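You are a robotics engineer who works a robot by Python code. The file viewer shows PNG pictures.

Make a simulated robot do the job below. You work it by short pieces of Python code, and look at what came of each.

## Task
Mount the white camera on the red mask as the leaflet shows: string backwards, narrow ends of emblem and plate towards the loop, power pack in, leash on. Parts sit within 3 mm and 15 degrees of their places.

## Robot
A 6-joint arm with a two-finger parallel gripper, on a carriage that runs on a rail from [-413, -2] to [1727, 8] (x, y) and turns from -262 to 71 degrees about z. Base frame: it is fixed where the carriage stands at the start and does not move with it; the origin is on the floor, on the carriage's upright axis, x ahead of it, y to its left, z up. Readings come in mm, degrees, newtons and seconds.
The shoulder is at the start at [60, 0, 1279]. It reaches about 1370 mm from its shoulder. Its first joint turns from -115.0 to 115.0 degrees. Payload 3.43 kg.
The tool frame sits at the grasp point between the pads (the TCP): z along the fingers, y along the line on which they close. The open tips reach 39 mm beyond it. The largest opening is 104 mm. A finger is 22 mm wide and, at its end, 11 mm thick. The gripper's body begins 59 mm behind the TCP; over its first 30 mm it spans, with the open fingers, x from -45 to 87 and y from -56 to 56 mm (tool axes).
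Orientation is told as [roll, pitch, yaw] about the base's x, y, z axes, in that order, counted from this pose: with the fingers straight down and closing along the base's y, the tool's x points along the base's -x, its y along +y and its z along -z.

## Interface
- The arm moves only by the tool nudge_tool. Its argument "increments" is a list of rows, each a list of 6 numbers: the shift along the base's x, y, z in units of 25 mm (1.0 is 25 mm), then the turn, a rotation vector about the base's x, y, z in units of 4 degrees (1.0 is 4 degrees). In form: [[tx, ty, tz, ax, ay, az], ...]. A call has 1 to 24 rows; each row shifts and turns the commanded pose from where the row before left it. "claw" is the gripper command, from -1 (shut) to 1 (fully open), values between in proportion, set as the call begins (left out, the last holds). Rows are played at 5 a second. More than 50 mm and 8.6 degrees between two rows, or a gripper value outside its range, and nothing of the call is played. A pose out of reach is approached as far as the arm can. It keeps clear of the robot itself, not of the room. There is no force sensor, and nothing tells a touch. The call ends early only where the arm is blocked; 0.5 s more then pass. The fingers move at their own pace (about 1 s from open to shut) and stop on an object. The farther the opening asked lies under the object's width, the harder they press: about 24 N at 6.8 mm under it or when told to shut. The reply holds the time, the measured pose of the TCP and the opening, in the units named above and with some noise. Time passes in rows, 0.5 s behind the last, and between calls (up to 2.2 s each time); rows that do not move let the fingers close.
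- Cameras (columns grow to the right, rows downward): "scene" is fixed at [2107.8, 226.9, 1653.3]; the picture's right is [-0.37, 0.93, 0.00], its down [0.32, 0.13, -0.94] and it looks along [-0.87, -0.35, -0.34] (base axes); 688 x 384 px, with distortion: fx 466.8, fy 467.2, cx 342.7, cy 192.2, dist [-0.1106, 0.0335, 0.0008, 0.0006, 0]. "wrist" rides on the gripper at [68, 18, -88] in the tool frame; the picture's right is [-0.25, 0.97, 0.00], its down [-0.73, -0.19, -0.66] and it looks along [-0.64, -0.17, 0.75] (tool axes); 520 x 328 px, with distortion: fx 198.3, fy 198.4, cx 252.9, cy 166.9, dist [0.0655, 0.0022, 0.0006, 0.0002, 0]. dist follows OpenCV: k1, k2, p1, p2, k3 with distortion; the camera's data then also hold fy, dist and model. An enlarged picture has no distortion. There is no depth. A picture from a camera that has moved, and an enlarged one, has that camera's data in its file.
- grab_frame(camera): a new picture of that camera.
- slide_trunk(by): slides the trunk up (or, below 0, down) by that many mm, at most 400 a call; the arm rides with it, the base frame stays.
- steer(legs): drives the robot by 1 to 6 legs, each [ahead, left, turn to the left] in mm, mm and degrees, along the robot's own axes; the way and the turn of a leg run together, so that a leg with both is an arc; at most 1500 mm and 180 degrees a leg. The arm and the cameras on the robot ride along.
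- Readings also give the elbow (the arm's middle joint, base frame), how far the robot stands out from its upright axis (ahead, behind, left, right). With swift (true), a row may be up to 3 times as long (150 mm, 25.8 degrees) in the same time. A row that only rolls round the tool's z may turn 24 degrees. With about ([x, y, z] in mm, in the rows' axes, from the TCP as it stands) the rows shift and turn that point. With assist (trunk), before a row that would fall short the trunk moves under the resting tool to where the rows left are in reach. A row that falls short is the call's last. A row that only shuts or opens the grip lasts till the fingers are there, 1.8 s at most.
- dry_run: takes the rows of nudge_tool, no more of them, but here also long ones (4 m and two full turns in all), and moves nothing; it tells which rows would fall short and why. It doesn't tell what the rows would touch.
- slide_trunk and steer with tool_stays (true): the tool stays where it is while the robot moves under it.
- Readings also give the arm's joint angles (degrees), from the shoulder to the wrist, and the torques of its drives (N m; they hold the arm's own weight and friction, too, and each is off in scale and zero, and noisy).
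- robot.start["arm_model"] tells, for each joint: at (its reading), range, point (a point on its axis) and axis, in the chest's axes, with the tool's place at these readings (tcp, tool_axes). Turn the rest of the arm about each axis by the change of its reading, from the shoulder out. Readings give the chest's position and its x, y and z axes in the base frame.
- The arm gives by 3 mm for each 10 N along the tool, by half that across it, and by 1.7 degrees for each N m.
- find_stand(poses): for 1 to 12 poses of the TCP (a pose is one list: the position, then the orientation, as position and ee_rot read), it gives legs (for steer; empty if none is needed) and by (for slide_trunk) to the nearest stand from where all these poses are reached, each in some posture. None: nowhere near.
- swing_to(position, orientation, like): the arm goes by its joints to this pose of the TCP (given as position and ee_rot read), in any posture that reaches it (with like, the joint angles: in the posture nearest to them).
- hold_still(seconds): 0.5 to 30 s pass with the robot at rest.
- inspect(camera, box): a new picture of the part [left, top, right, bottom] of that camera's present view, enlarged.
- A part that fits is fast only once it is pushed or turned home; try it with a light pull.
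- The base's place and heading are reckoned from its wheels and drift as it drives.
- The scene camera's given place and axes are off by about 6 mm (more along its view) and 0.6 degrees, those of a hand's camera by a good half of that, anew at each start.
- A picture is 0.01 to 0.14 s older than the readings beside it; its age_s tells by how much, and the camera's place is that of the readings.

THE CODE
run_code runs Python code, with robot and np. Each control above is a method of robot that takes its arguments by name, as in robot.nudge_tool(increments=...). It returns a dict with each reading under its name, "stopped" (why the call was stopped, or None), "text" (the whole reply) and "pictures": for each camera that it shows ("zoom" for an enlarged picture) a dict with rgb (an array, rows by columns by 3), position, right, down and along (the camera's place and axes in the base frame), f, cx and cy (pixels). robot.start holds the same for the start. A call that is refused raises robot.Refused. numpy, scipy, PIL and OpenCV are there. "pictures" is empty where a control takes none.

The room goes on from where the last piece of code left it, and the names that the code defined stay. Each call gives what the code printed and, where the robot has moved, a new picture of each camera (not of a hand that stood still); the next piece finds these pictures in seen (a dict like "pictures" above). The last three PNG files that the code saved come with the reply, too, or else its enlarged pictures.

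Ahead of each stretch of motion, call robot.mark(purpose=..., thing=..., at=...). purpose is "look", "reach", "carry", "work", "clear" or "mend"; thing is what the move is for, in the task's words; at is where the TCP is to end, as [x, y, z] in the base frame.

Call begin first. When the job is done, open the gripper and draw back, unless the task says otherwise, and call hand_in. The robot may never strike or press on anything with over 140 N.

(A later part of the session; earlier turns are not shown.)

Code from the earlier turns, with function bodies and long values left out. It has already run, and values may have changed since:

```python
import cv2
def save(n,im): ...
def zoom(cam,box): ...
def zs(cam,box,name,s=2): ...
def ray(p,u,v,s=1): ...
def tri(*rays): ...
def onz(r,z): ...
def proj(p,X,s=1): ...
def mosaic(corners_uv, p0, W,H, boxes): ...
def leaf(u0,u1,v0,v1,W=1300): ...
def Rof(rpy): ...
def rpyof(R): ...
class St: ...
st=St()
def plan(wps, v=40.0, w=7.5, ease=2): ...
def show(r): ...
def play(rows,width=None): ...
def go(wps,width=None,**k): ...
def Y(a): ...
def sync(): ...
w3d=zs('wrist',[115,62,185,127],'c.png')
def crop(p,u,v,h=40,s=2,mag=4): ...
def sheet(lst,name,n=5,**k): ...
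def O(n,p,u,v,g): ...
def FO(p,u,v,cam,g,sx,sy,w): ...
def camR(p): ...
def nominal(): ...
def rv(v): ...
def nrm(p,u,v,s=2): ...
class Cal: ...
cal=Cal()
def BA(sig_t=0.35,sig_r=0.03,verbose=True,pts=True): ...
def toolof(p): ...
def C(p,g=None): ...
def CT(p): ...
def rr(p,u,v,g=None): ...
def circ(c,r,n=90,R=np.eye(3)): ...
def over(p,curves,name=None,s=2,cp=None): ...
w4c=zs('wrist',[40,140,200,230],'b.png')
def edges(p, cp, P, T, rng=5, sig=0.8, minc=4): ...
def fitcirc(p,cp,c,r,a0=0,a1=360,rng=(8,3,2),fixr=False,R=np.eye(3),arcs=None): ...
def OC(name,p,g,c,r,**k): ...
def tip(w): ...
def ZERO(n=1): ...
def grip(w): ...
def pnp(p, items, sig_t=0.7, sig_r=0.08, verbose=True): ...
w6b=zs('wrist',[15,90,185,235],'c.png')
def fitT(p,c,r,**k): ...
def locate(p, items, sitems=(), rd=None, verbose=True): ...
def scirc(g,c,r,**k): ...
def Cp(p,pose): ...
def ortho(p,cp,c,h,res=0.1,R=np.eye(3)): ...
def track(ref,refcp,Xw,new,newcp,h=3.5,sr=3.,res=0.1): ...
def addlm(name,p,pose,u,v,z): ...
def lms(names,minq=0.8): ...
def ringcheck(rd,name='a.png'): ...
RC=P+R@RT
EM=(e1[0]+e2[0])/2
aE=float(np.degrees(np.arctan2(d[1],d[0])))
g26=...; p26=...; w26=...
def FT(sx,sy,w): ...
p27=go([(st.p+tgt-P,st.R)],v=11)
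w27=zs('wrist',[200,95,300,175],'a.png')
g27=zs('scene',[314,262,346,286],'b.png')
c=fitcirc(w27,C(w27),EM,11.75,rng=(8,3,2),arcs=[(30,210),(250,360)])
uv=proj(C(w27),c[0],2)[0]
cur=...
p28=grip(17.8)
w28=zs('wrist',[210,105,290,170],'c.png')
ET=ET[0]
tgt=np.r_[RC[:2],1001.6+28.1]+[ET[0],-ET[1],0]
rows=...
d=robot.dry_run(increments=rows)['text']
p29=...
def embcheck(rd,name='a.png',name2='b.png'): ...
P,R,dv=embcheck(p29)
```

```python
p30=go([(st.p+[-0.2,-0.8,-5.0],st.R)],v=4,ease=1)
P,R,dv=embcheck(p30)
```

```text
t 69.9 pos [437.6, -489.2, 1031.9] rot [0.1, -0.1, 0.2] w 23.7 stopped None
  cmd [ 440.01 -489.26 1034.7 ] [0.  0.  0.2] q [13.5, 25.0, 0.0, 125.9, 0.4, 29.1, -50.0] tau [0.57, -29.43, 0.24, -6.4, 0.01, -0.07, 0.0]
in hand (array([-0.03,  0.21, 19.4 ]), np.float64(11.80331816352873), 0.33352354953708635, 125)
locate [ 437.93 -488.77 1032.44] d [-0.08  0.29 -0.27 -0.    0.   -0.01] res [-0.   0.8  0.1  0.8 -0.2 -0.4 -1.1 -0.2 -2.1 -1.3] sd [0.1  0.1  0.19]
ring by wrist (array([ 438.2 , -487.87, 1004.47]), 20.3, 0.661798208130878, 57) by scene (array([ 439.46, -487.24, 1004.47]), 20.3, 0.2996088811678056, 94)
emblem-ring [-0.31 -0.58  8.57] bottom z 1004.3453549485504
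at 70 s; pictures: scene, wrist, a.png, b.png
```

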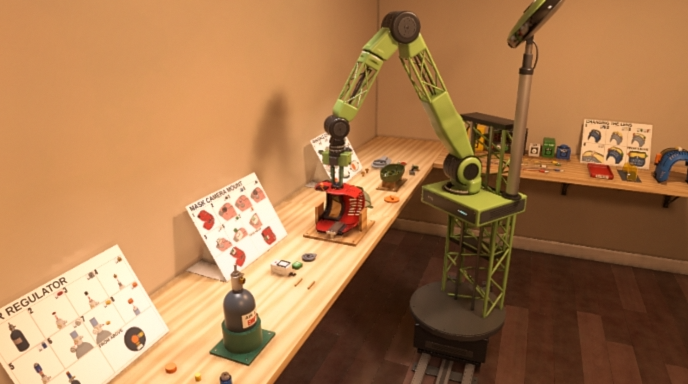

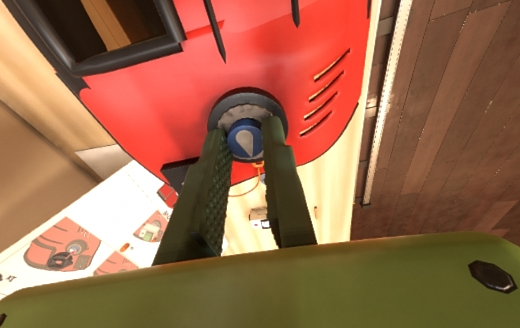

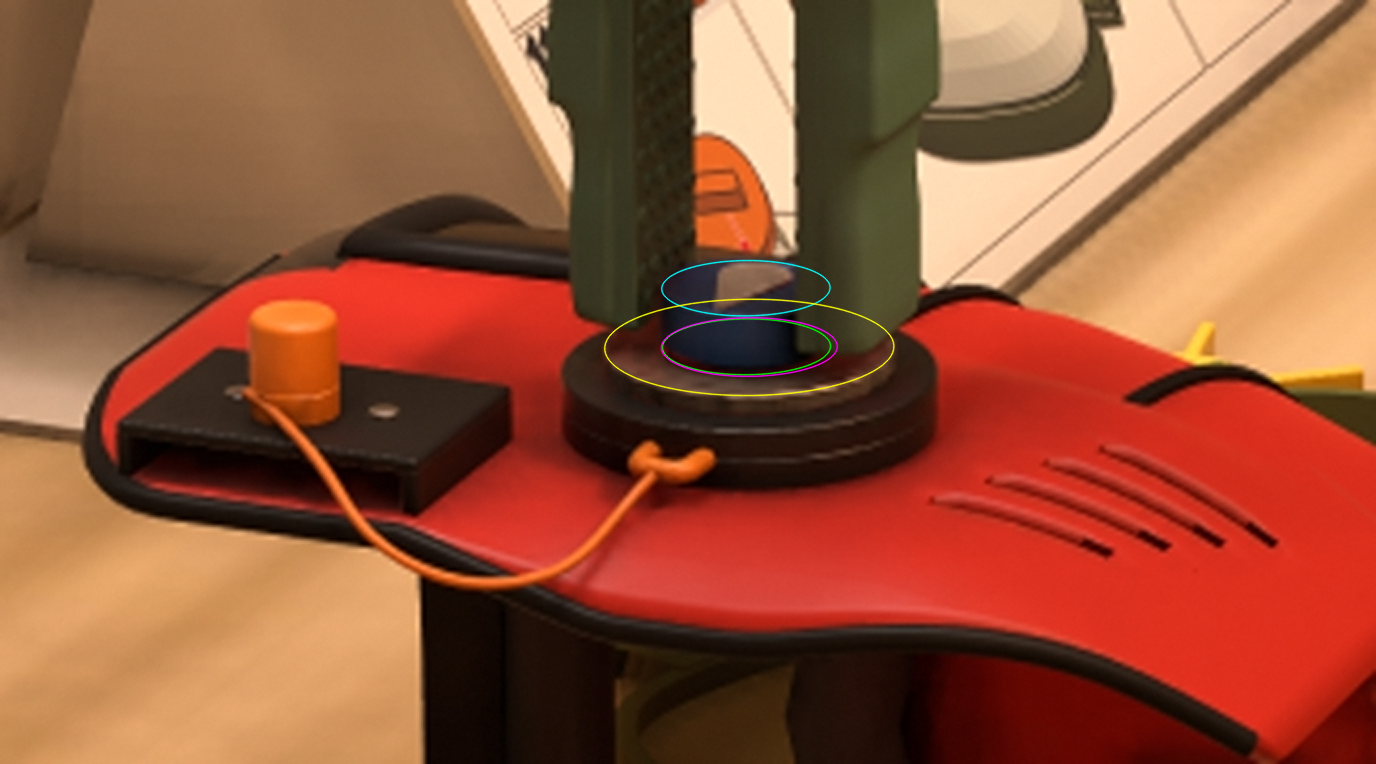

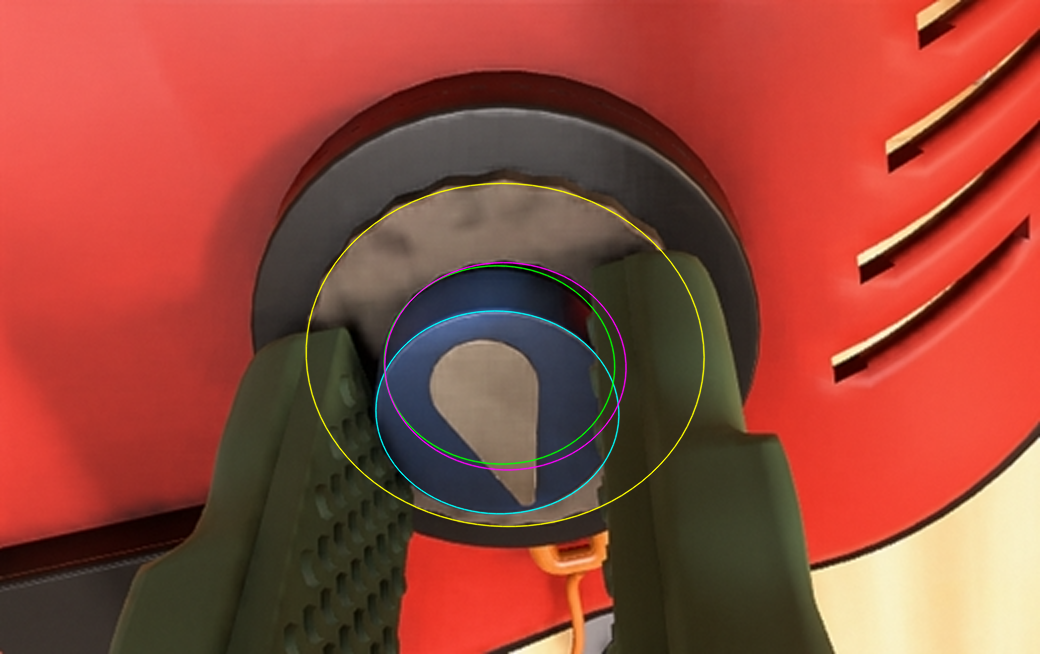

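```python
def small(*ds): return play([[d[0]/25,d[1]/25,d[2]/25,0,0,0] for d in ds])
p31=small([0.25,0.5,0],[0,0,-1.6],[0,0,-1.6])
P,R,dv=embcheck(p31)
```

```text
t 70.8 pos [438.7, -487.2, 1029.9] rot [0.1, -0.1, 0.2] w 23.7 stopped None
  cmd [ 440.26 -488.76 1031.5 ] [0.  0.  0.2] q [13.4, 25.2, 0.0, 126.0, 0.4, 28.8, -49.9] tau [0.64, -29.08, 0.17, -6.25, -0.01, 0.02, -0.03]
in hand (array([-0.02,  0.22, 19.4 ]), np.float64(11.789815511045337), 0.308762525860939, 126)
locate [ 438.37 -487.97 1029.56] d [-0.76 -0.06  0.04 -0.    0.01  0.01] res [ 0.1  0.8  0.6  0.4 -0.7 -0.3 -1.3  0.1 -2.  -1.4] sd [0.1  0.1  0.19]
ring by wrist (array([ 438.21, -487.82, 1004.47]), 20.3, 0.7127446094539904, 56) by scene (array([ 438.72, -488.3 , 1004.47]), 20.3, 0.44013740123235634, 68)
emblem-ring [0.13 0.22 5.69] bottom z 1001.4581369154859
at 71 s; pictures: scene, wrist, a.png, b.png
```

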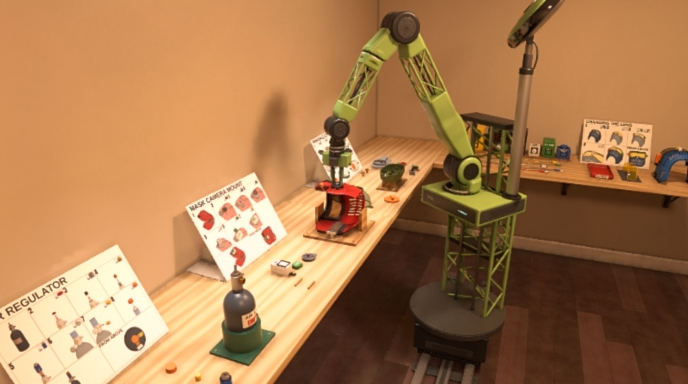

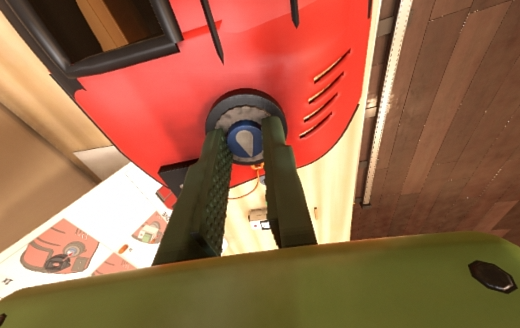

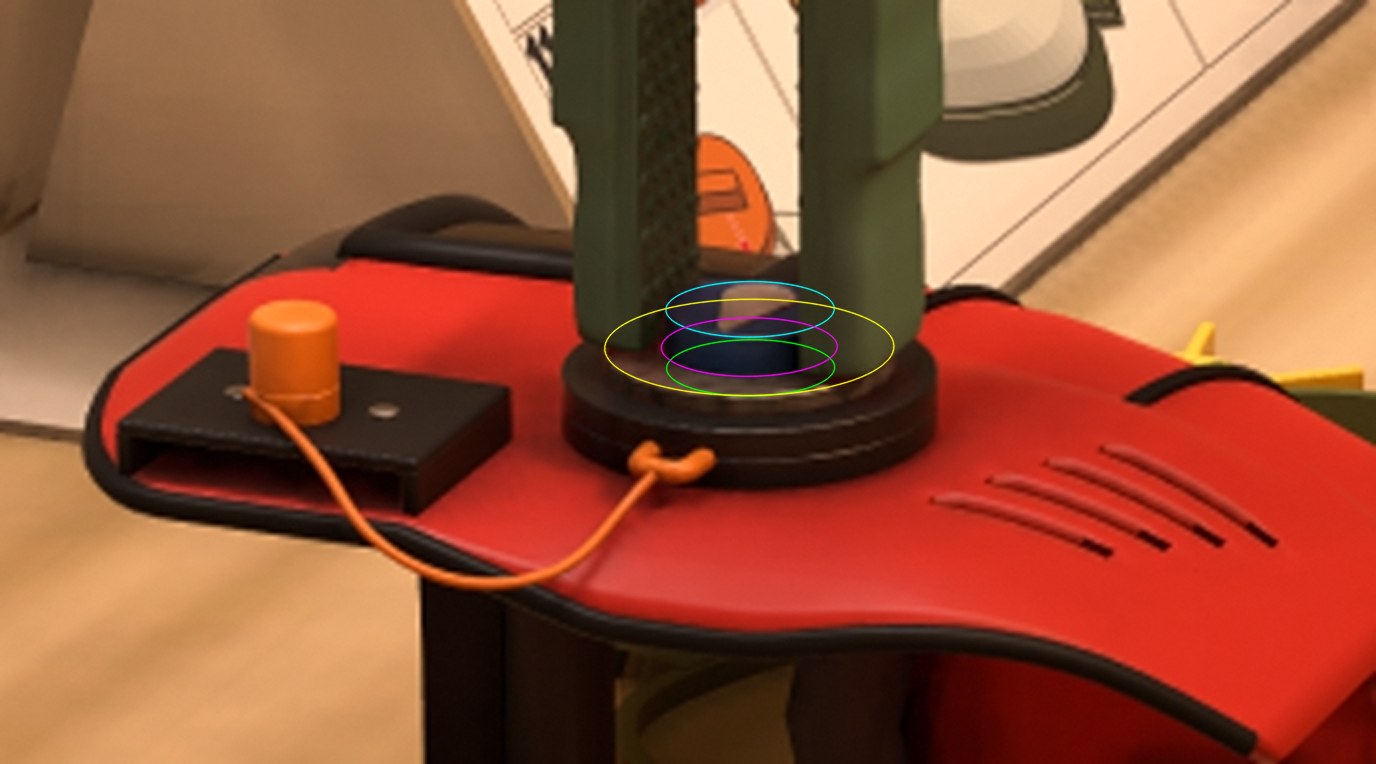

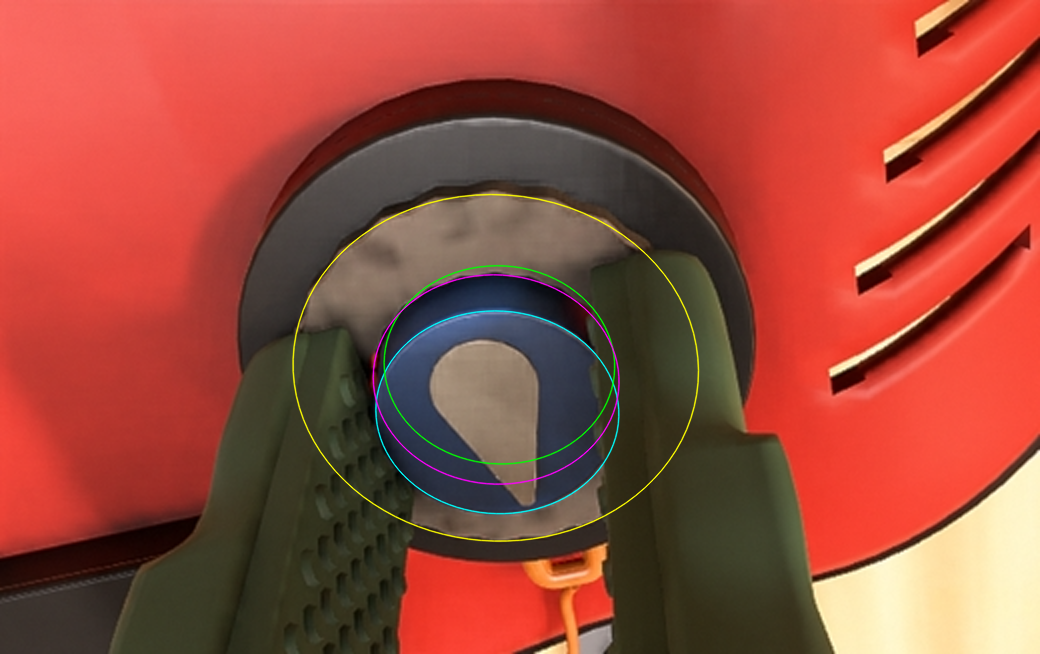

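```python
robot.mark(purpose='work',thing='blue emblem',at=[438.3,-488,1029])
p32=small([0,0,-2.2],[0,0,-2.2])
P,R,dv=embcheck(p32,'c.png','b.png')
p33=small([0,0,3.5],[0,0,3.2])
P,R,dv=embcheck(p33)
```

```text
t 71.4 pos [438.5, -487.3, 1029.7] rot [0.2, -0.2, 0.2] w 23.7 stopped None
  cmd [ 440.26 -488.76 1027.1 ] [0.  0.  0.2] q [13.4, 25.3, 0.0, 126.0, 0.5, 28.7, -50.0] tau [0.7, -24.05, 0.21, -3.88, -0.06, -0.2, 0.02]
in hand (array([-0.05,  0.24, 19.4 ]), np.float64(11.78837552752902), 0.28542687465767835, 125)
locate [ 438.22 -488.05 1029.26] d [-0.77 -0.11 -0.07  0.01  0.01 -0.  ] res [ 0.6  0.5  0.5  0.8 -0.6 -0.5 -1.4 -0.2 -1.1 -1.5] sd [0.1  0.1  0.19]
ring by wrist (array([ 438.16, -487.8 , 1004.47]), 20.3, 0.6850395180190081, 56) by scene (array([ 438.92, -488.12, 1004.47]), 20.3, 0.48403690325535, 59)
emblem-ring [0.03 0.19 5.38] bottom z 1001.157108125509
t 72.0 pos [438.4, -487.2, 1029.9] rot [0.3, 0.0, 0.2] w 23.7 stopped None
  cmd [ 440.26 -488.76 1033.8 ] [0.  0.  0.2] q [13.5, 25.2, 0.0, 126.0, 0.5, 29.0, -50.0] tau [0.46, -32.1, 0.12, -7.23, 0.06, -0.1, -0.01]
in hand (array([-0.08,  0.2 , 19.4 ]), np.float64(11.794020833694944), 0.2715072766996753, 125)
locate [ 438.17 -488.04 1029.53] d [-0.37  0.06 -0.81  0.01  0.01 -0.02] res [ 0.3  0.8  0.4  0.8 -0.2 -0.5 -1.4 -0.4 -1.1 -1.8] sd [0.1  0.1  0.19]
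ring by wrist (array([ 438.23, -487.87, 1004.47]), 20.3, 0.6680631921235997, 55) by scene (array([ 438.79, -488.26, 1004.47]), 20.3, 0.4827380031069396, 62)
emblem-ring [-0.04  0.19  5.66] bottom z 1001.4327765579965
at 72 s; pictures: scene, wrist, c.png, a.png, b.png
```

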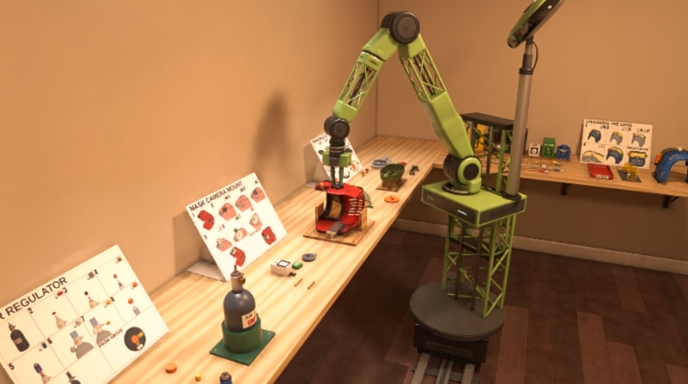

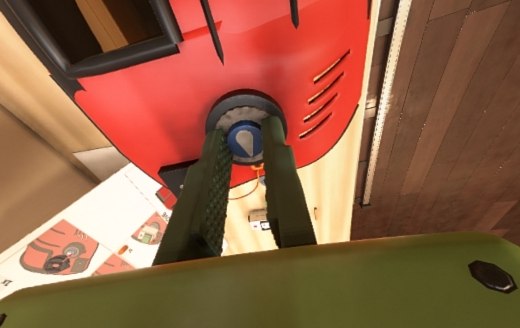

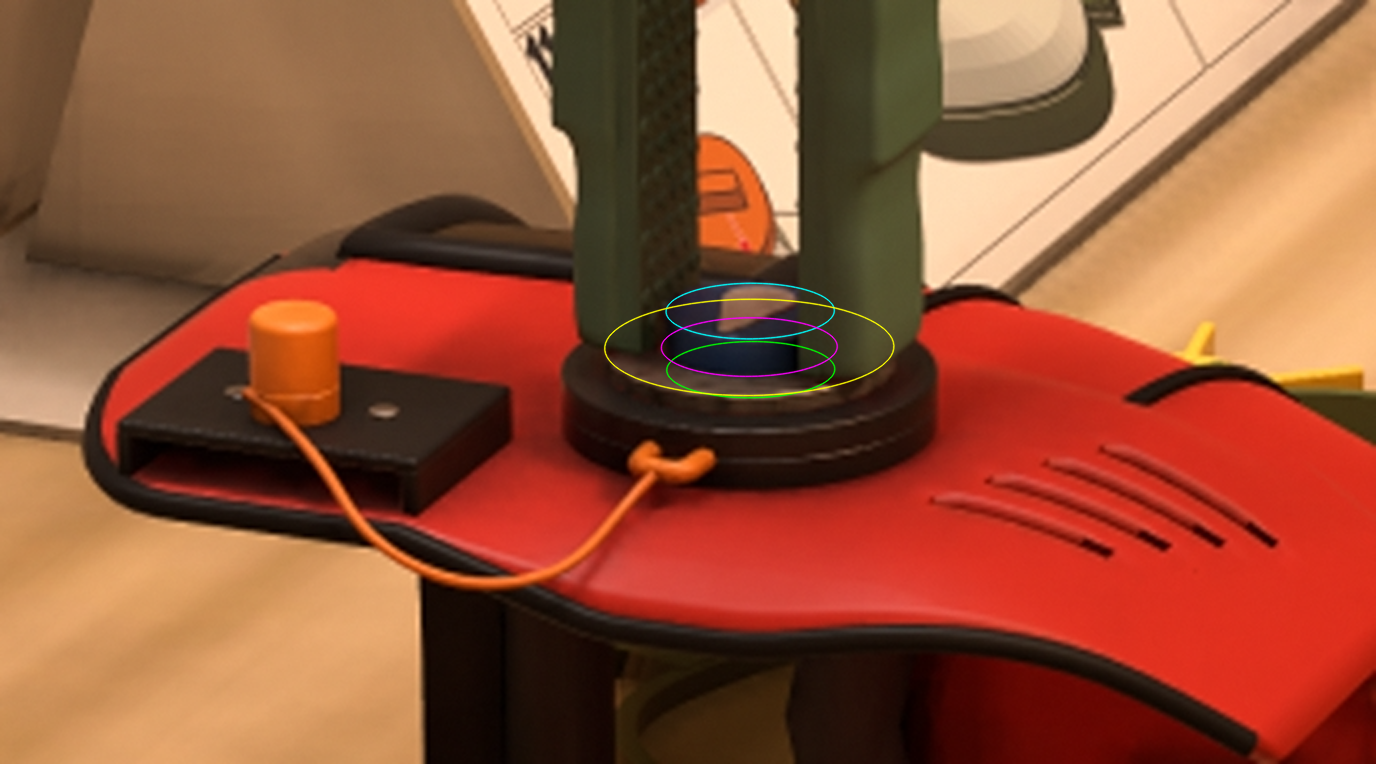

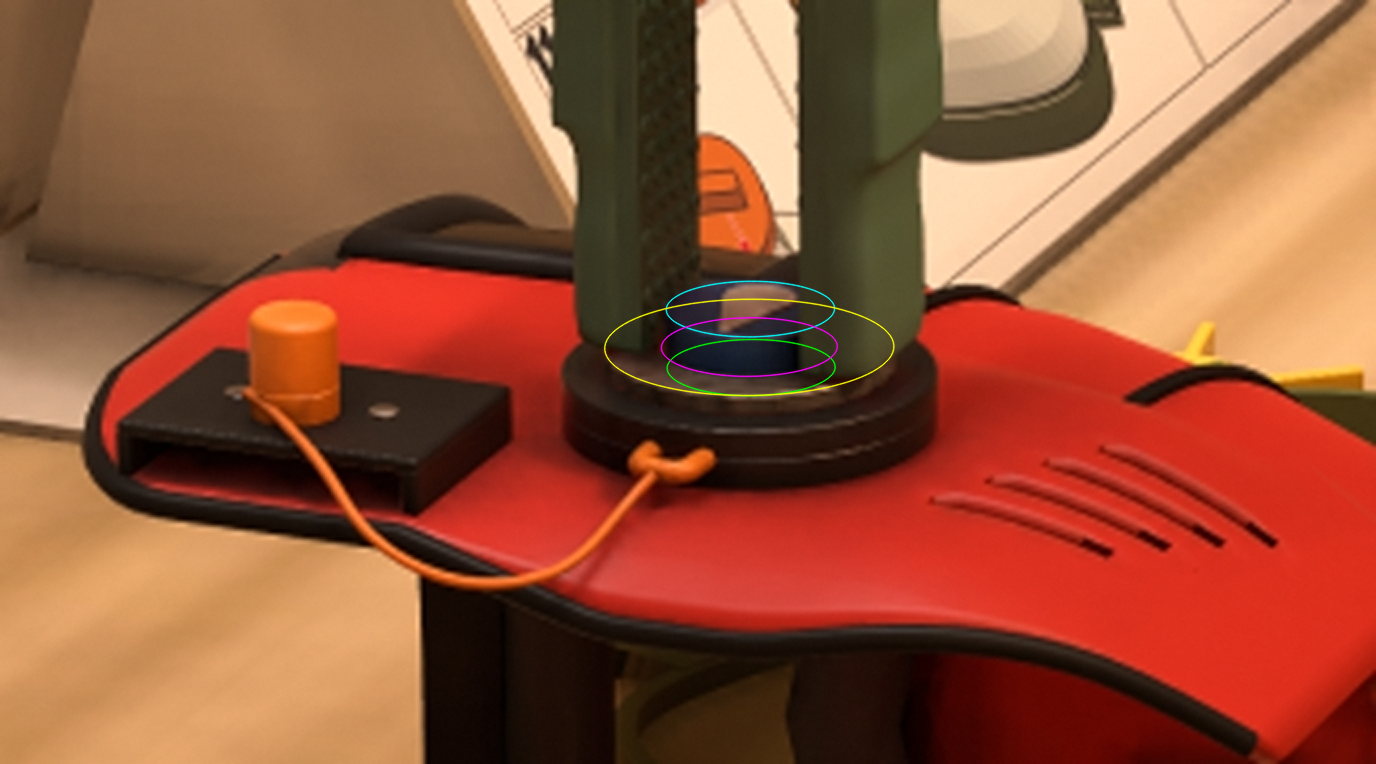

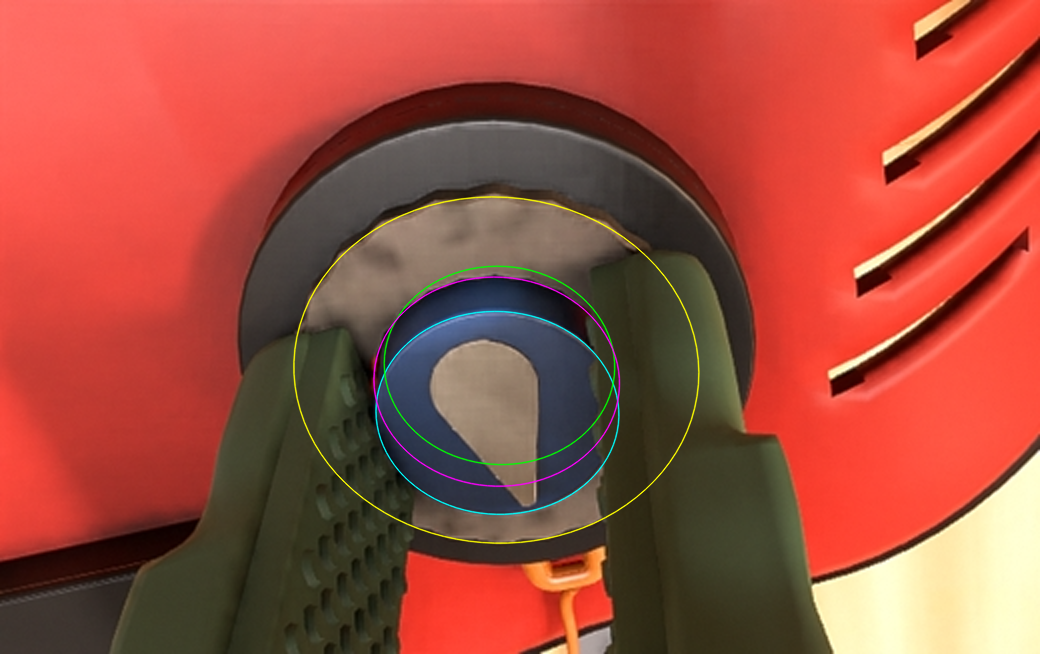

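```python
HP=cal.X['hole']
print(fitcirc(w3d,C(w3d,'W3'),HP,7.5,rng=(6,3,2),arcs=[(60,260)]),fitcirc(w4c,C(w4c,'W4'),HP,7.5,rng=(6,3,2),arcs=[(150,330)]))
print(fitcirc(w3d,C(w3d,'W3'),HP,26,rng=(8,3,2),arcs=[(200,400)]),fitcirc(w4c,C(w4c,'W4'),HP,26,rng=(8,3,2),arcs=[(180,330)]))
t1=tri(rr(w3d,455,92,'W3'),rr(w4c,52,181,'W4'),rr(w6b,268,66));t2=tri(rr(w3d,509,101,'W3'),rr(w4c,76,165,'W4'),rr(w6b,315,73));print(t1,t2)
d=(t1[0]+t2[0])/2-HP; aP=float(np.degrees(np.arctan2(d[1],d[0]))); print('plate dir',aP,np.linalg.norm(d))
def orth(p,cp,c,h,res,ang=0):
    return ortho(p,cp,c,h,res,rv([0,0,ang]))
def grid(im,h,res,step=5):
    im=im.copy(); n=im.shape[0]; c=n//2
    for k in np.arange(-(h//step)*step,h+.1,step):
        q=int(round(c+k/res)); col=(0,255,255) if k==0 else (0,200,0)
        for j in np.arange(-(h//step)*step,h+.1,step):
            cv2.circle(im,(q,int(round(c+j/res))),1,col,-1)
    return im
a=grid(orth(w3d,C(w3d,'W3'),HP+[0,0,2.5],40,0.125,aP),40,0.125); b=grid(orth(w4c,C(w4c,'W4'),HP+[0,0,2.5],40,0.125,aP),40,0.125)
save('a.png',np.hstack([a,b]))
sP=zs('scene',[296,250,322,266],'b.png')
sCam=zs('scene',[268,256,306,280],'c.png')
```

```text
(array([ 687.65, -505.45,  792.23]), np.float64(7.944165141671963), 0.00804735224298471, 100) (array([ 687.45, -505.67,  792.23]), np.float64(7.915709995120359), 0.0, 90)
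(array([ 687.56, -505.21,  792.23]), np.float64(26.151589975270053), 0.02328952020960031, 94) (array([ 687.54, -505.54,  792.23]), np.float64(25.979522010671996), 0.011732560492446795, 75)
(array([ 659.21, -483.84,  792.52]), [0.16, 0.09, 0.08]) (array([ 662.86, -479.6 ,  792.46]), [0.08, 0.19, 0.12])
plate dir 138.10919695859246 35.56404463807243
at 72 s; pictures: a.png, b.png, c.png
```

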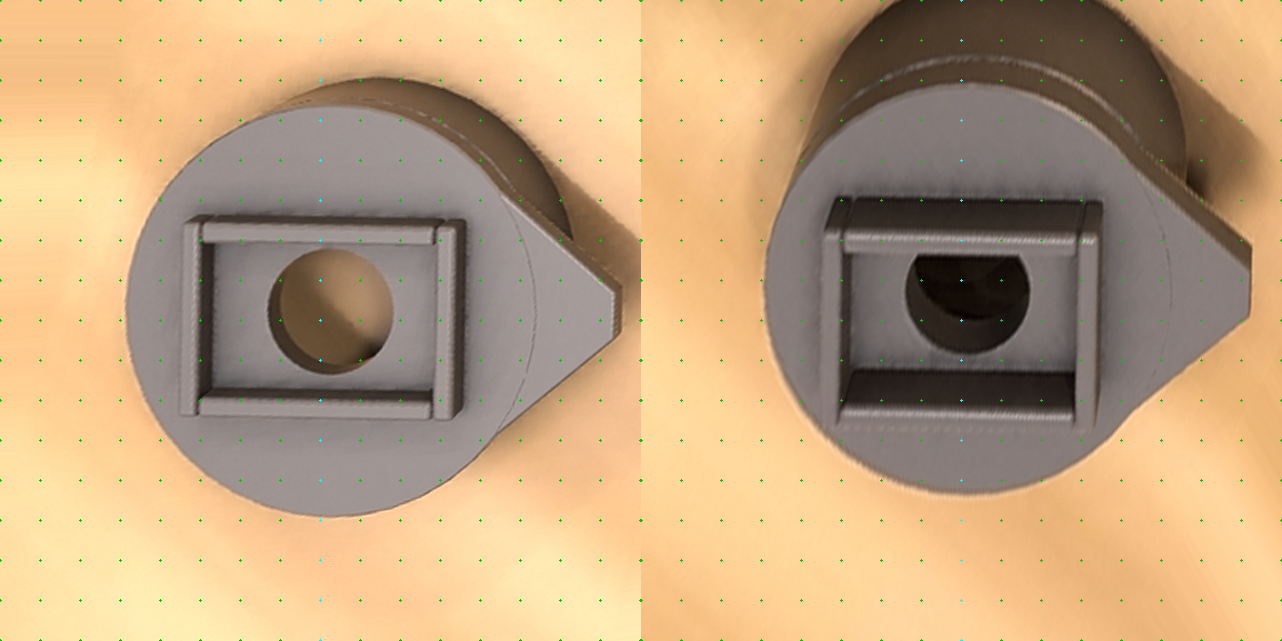

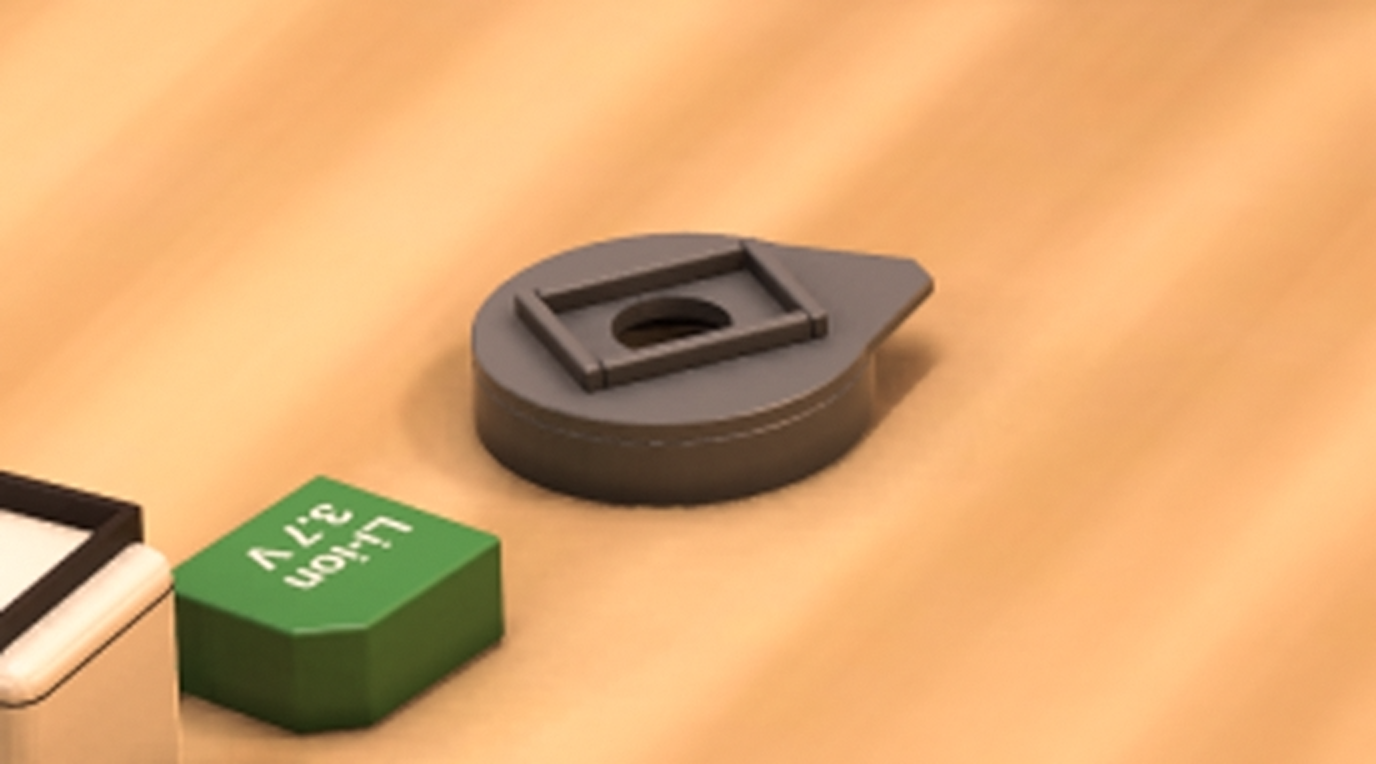

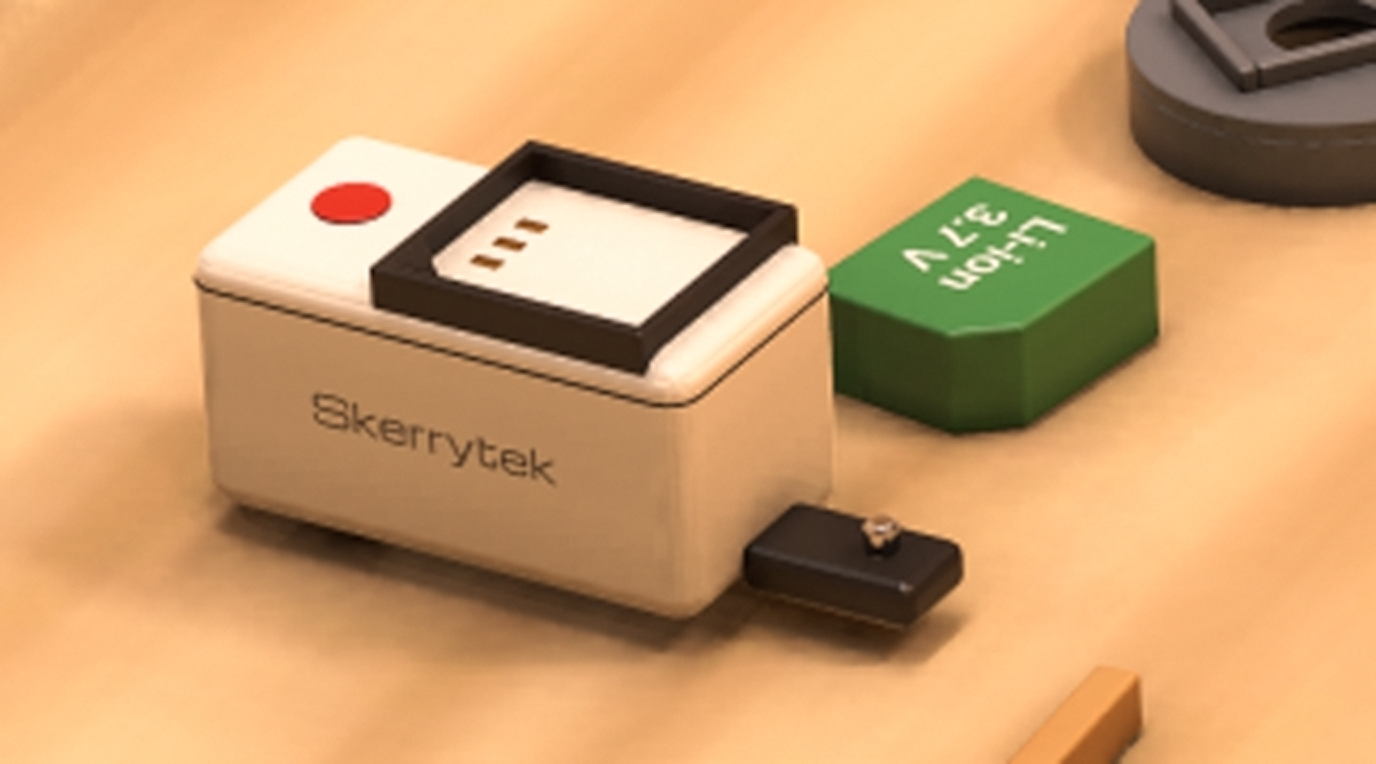

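```python
aP=139.1; HP=np.array([687.55,-505.45,792.25])
robot.mark(purpose='clear',thing='blue emblem',at=[440,-488,1056])
play(ZERO(1)+plan([(st.p+[0,0,22],st.R)],v=16,ease=1),width=29)
wE=zs('wrist',[190,60,310,170],'c.png')
rows=plan([([500,-488,1066],Y(16)),([570,-494,1040],Y(44)),([672,-504,910],Y(100)),(np.r_[HP[:2],868],Y(aP-20)),(np.r_[HP[:2],840]+[1.5,-0.8,0],Y(aP-15))],v=38,w=8.3,ease=2)
d=robot.dry_run(increments=rows)['text']; print(len(rows),d)
if 'every row' in d:
    robot.mark(purpose='reach',thing='grey plate',at=[HP[0],HP[1],812.7])
    p34=play(rows,width=60)
    w34=zs('wrist',[170,60,330,180],'a.png')
    g34=zs('scene',[292,244,328,268],'b.png')
    print(toolof(w34)[0])
```

```text
t 73.6 pos [439.3, -488.1, 1054.0] rot [0.2, 0.0, 0.2] w 28.4 stopped None
  cmd [ 440.26 -488.76 1055.8 ] [0.  0.  0.2] q [13.4, 23.4, 0.0, 124.8, 0.5, 31.9, -49.9] tau [0.49, -27.59, 0.06, -6.85, 0.08, 0.12, 0.0]
18 every row is in reach
t 77.7 pos [685.6, -505.2, 839.1] rot [-0.3, 0.1, 124.3] w 59.4 stopped None
  cmd [ 689.05 -506.25  840.  ] [  0.    0.  124.1] q [0.5, 48.3, 0.0, 105.3, 0.3, 26.2, -161.0] tau [0.69, -42.24, 0.06, -5.77, -0.12, -0.07, 0.01]
[ 687.78 -504.31  839.78]
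at 78 s; pictures: scene, wrist, c.png, a.png, b.png
```

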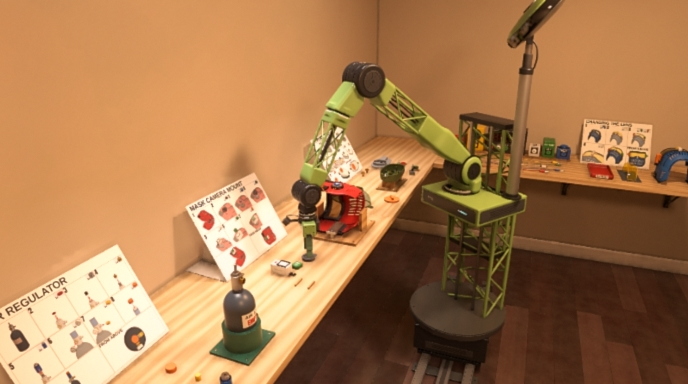

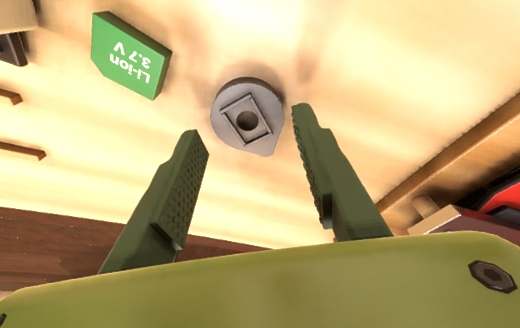

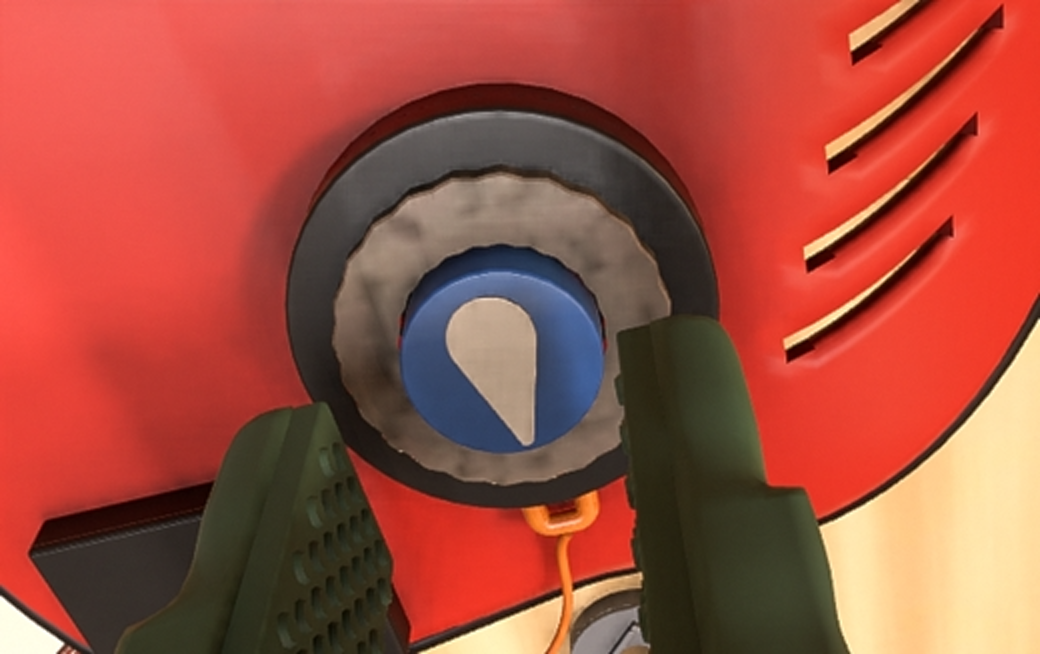

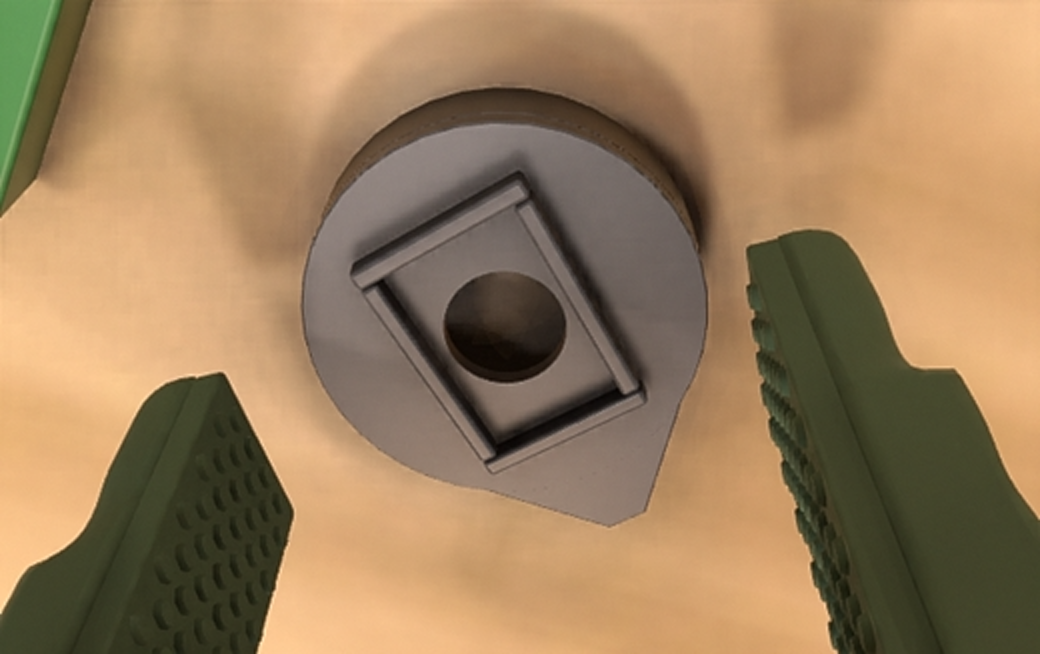

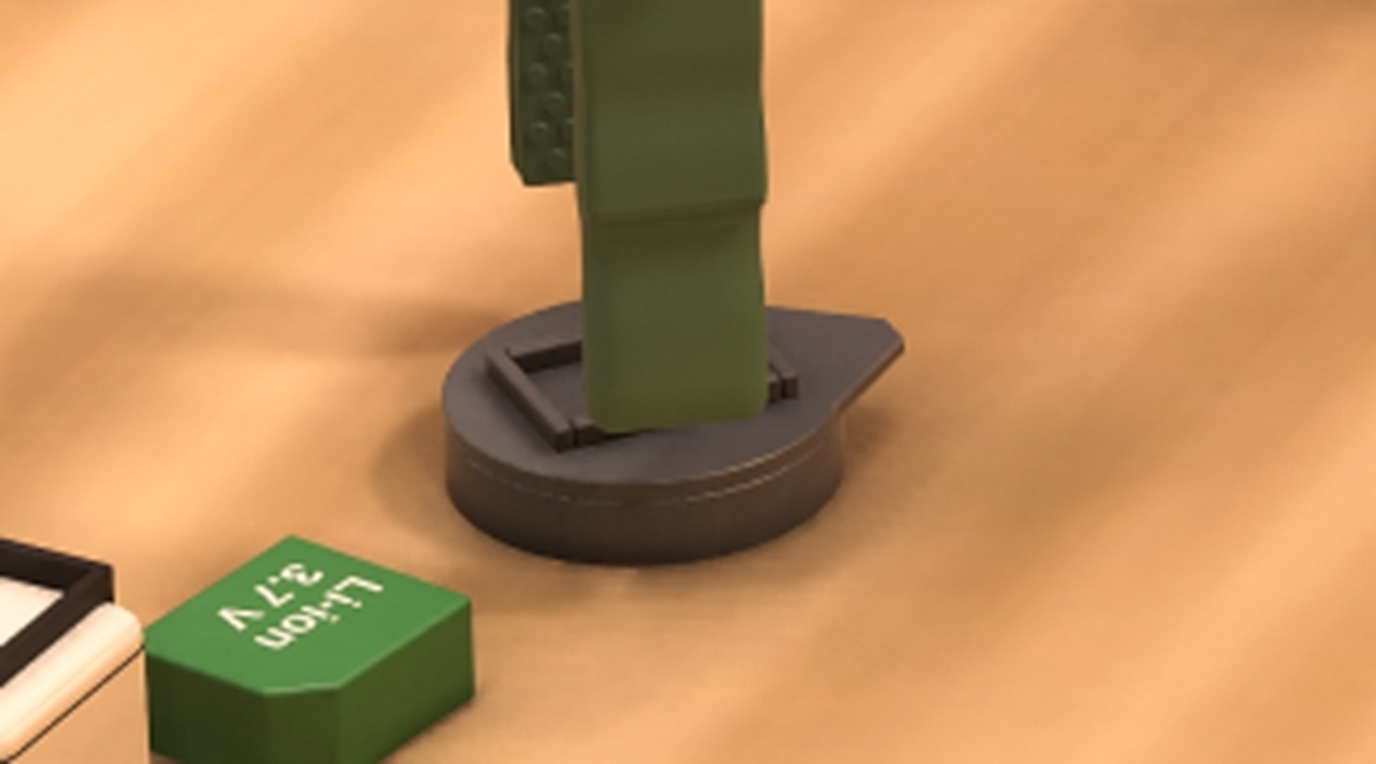

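```python
w34b=zoom('wrist',[80,0,185,110])
c=fitcirc(w34,C(w34),HP,26,rng=(10,3,2),arcs=[(190,440)]); print(c); uv=proj(C(w34),c[0],2)[0]
P,R=locate(w34,[(w34,HP,*uv),(w34,t1[0],645,513),(w34,t2[0],610,527)],[(g34,FT(1,1,59.4),525,186)],p34); pose34=(P,R)
tgt=np.r_[HP[:2],812.9]
p35=go([(st.p+tgt-P,st.R)],v=12)
p36=grip(46.5)
w36=zs('wrist',[185,85,315,190],'a.png'); g36=zs('scene',[292,244,328,268],'b.png')
tp,tR=toolof(w36); print(tp)
PT=fitT(w36,[0,0,20.5],26,rng=(10,3,2),arcs=[(-70,70),(110,150)]); print(PT)
print(fitT(w36,PT[0],7.93,rng=(6,3,2),arcs=[(-90,90)]))
```

```text
(array([ 687.51, -503.71,  792.25]), np.float64(26.278686837595632), 0.2640215964928694, 123)
locate [ 687.87 -505.11  838.64] d [ 1.19 -0.35 -0.8   0.01 -0.   -0.04] res [ 1.9 -1.5 -1.5  0.5 -0.8  0.8  0.2 -0.3] sd [0.14 0.16 0.22]
t 78.9 pos [687.9, -505.3, 814.5] rot [-0.3, 0.1, 124.2] w 59.4 stopped None
  cmd [ 688.73 -506.59  814.26] [  0.    0.  124.1] q [0.5, 50.2, 0.0, 105.3, 0.4, 24.3, -160.9] tau [0.62, -43.87, 0.32, -5.52, -0.1, -0.04, -0.04]
t 80.1 pos [687.8, -505.4, 814.4] rot [-0.3, 0.1, 124.2] w 52.4 stopped None
  cmd [ 688.73 -506.59  814.26] [  0.    0.  124.1] q [0.5, 50.2, 0.0, 105.3, 0.4, 24.3, -160.9] tau [0.39, -43.78, 0.06, -5.78, -0.06, -0.02, -0.02]
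[ 688.01 -505.5   812.3 ]
(array([-0.72, -0.04, 20.5 ]), np.float64(26.07020775291908), 0.242056982678291, 82)
(array([-0.49, -0.02, 20.5 ]), np.float64(7.934120291320736), 0.009704755631409708, 90)
at 80 s; pictures: scene, wrist, a.png, b.png
```

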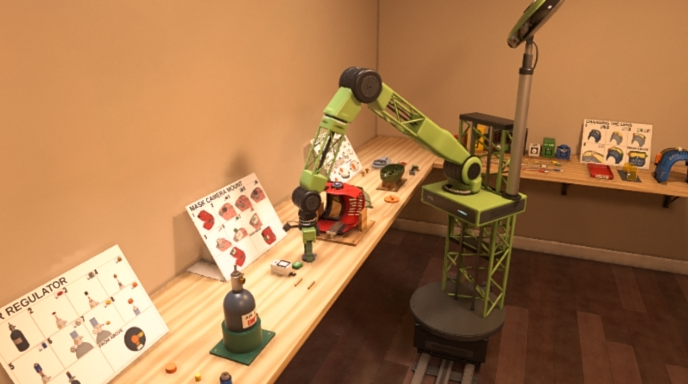

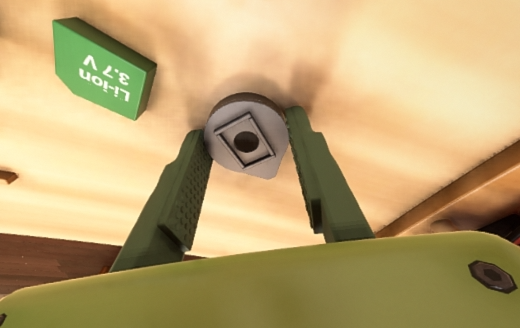

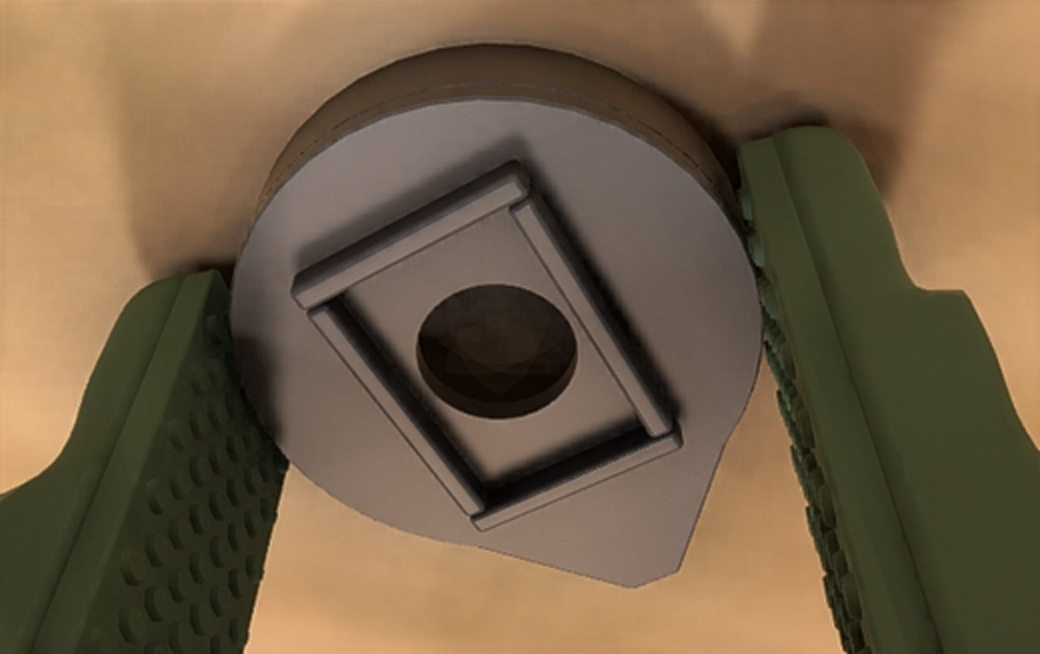

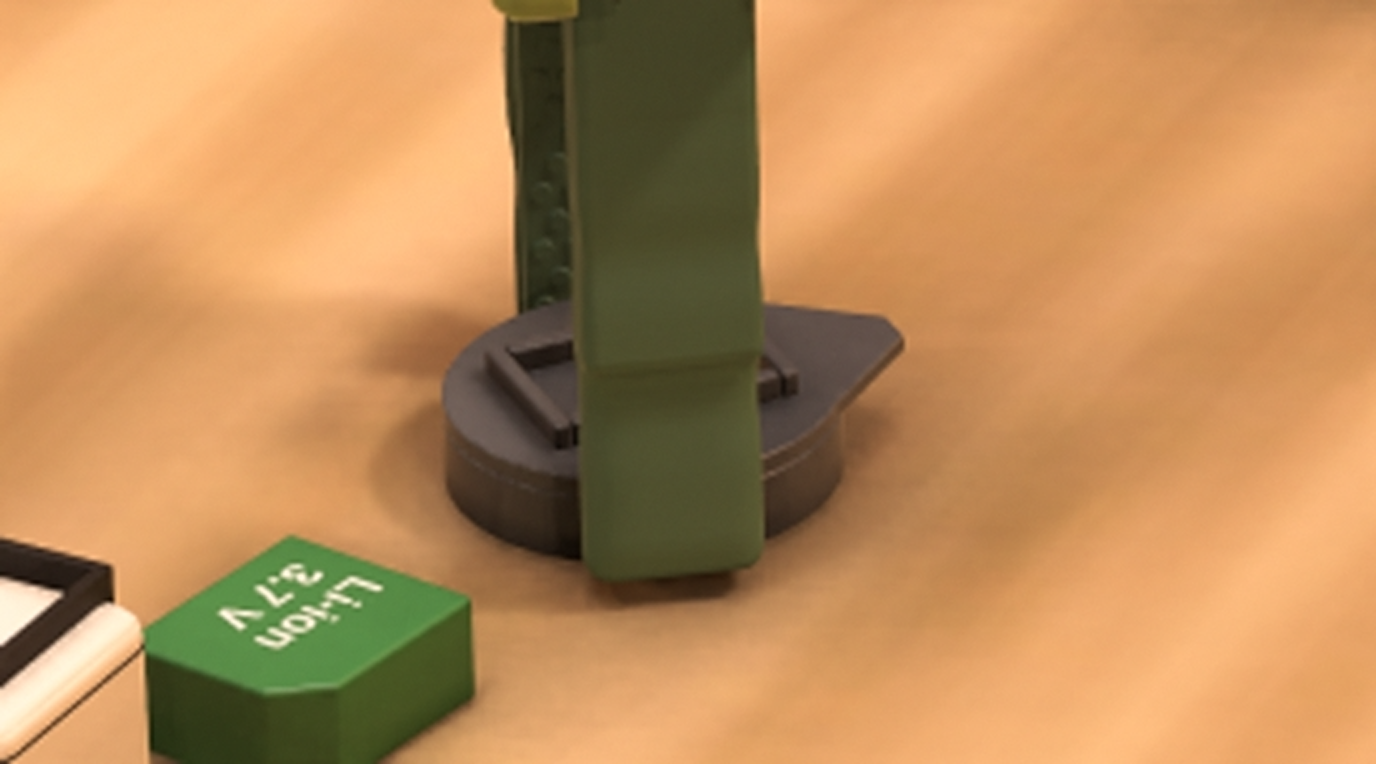

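```python
PT=np.array([-0.6,-0.03,20.5])
n1=onz(ray(CT(w36),679,571,2),20.5); n2=onz(ray(CT(w36),634,589,2),20.5); d=(n1+n2)/2-PT
aT=np.degrees(np.arctan2(d[1],-d[0])); print(n1,n2,aT)
f1=onz(ray(CT(w36),311,313,2),17.5); f2=onz(ray(CT(w36),470,516,2),17.5); d=f2-f1; print(np.degrees(np.arctan2(d[1],-d[0])))
yP=0.2-aT; Rp=Y(yP)
tgt=np.r_[RC[:2],1013.5]-Rp@PT; print(tgt)
rows=plan([(st.p+[0,0,14],st.R),(st.p+[-4,0,60],Y(112)),([615,-495,1010],Y(55)),([530,-488,1072],Y(12)),([455,-488,1068],Y(yP+2)),(tgt+[2.5,-0.7,26],Rp),(tgt+[2,-0.7,9],Rp)],v=30,w=8.3,ease=3)
d=robot.dry_run(increments=rows)['text']; print(len(rows),d)
if 'every row' in d and len(rows)<=24:
    robot.mark(purpose='carry',thing='grey plate',at=list(tgt))
    p37=play(rows)
    w37=zs('wrist',[130,30,370,190],'a.png')
    g37=zs('scene',[318,174,354,198],'b.png')
```

```text
[-34.29  12.16  20.5 ] [-35.84   6.6   20.5 ] 15.272626225263107
14.442945530342945
[ 437.73 -487.75 1034.  ]
22 every row is in reach
t 85.0 pos [437.2, -488.3, 1041.1] rot [0.1, 0.1, -15.0] w 52.4 stopped None
  cmd [ 439.73 -488.45 1043.  ] [  0.     0.   -15.07] q [13.4, 24.3, 0.0, 125.7, 0.1, 30.2, -34.4] tau [0.3, -28.41, 0.11, -6.56, -0.11, 0.14, 0.0]
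at 85 s; pictures: scene, wrist, a.png, b.png
```

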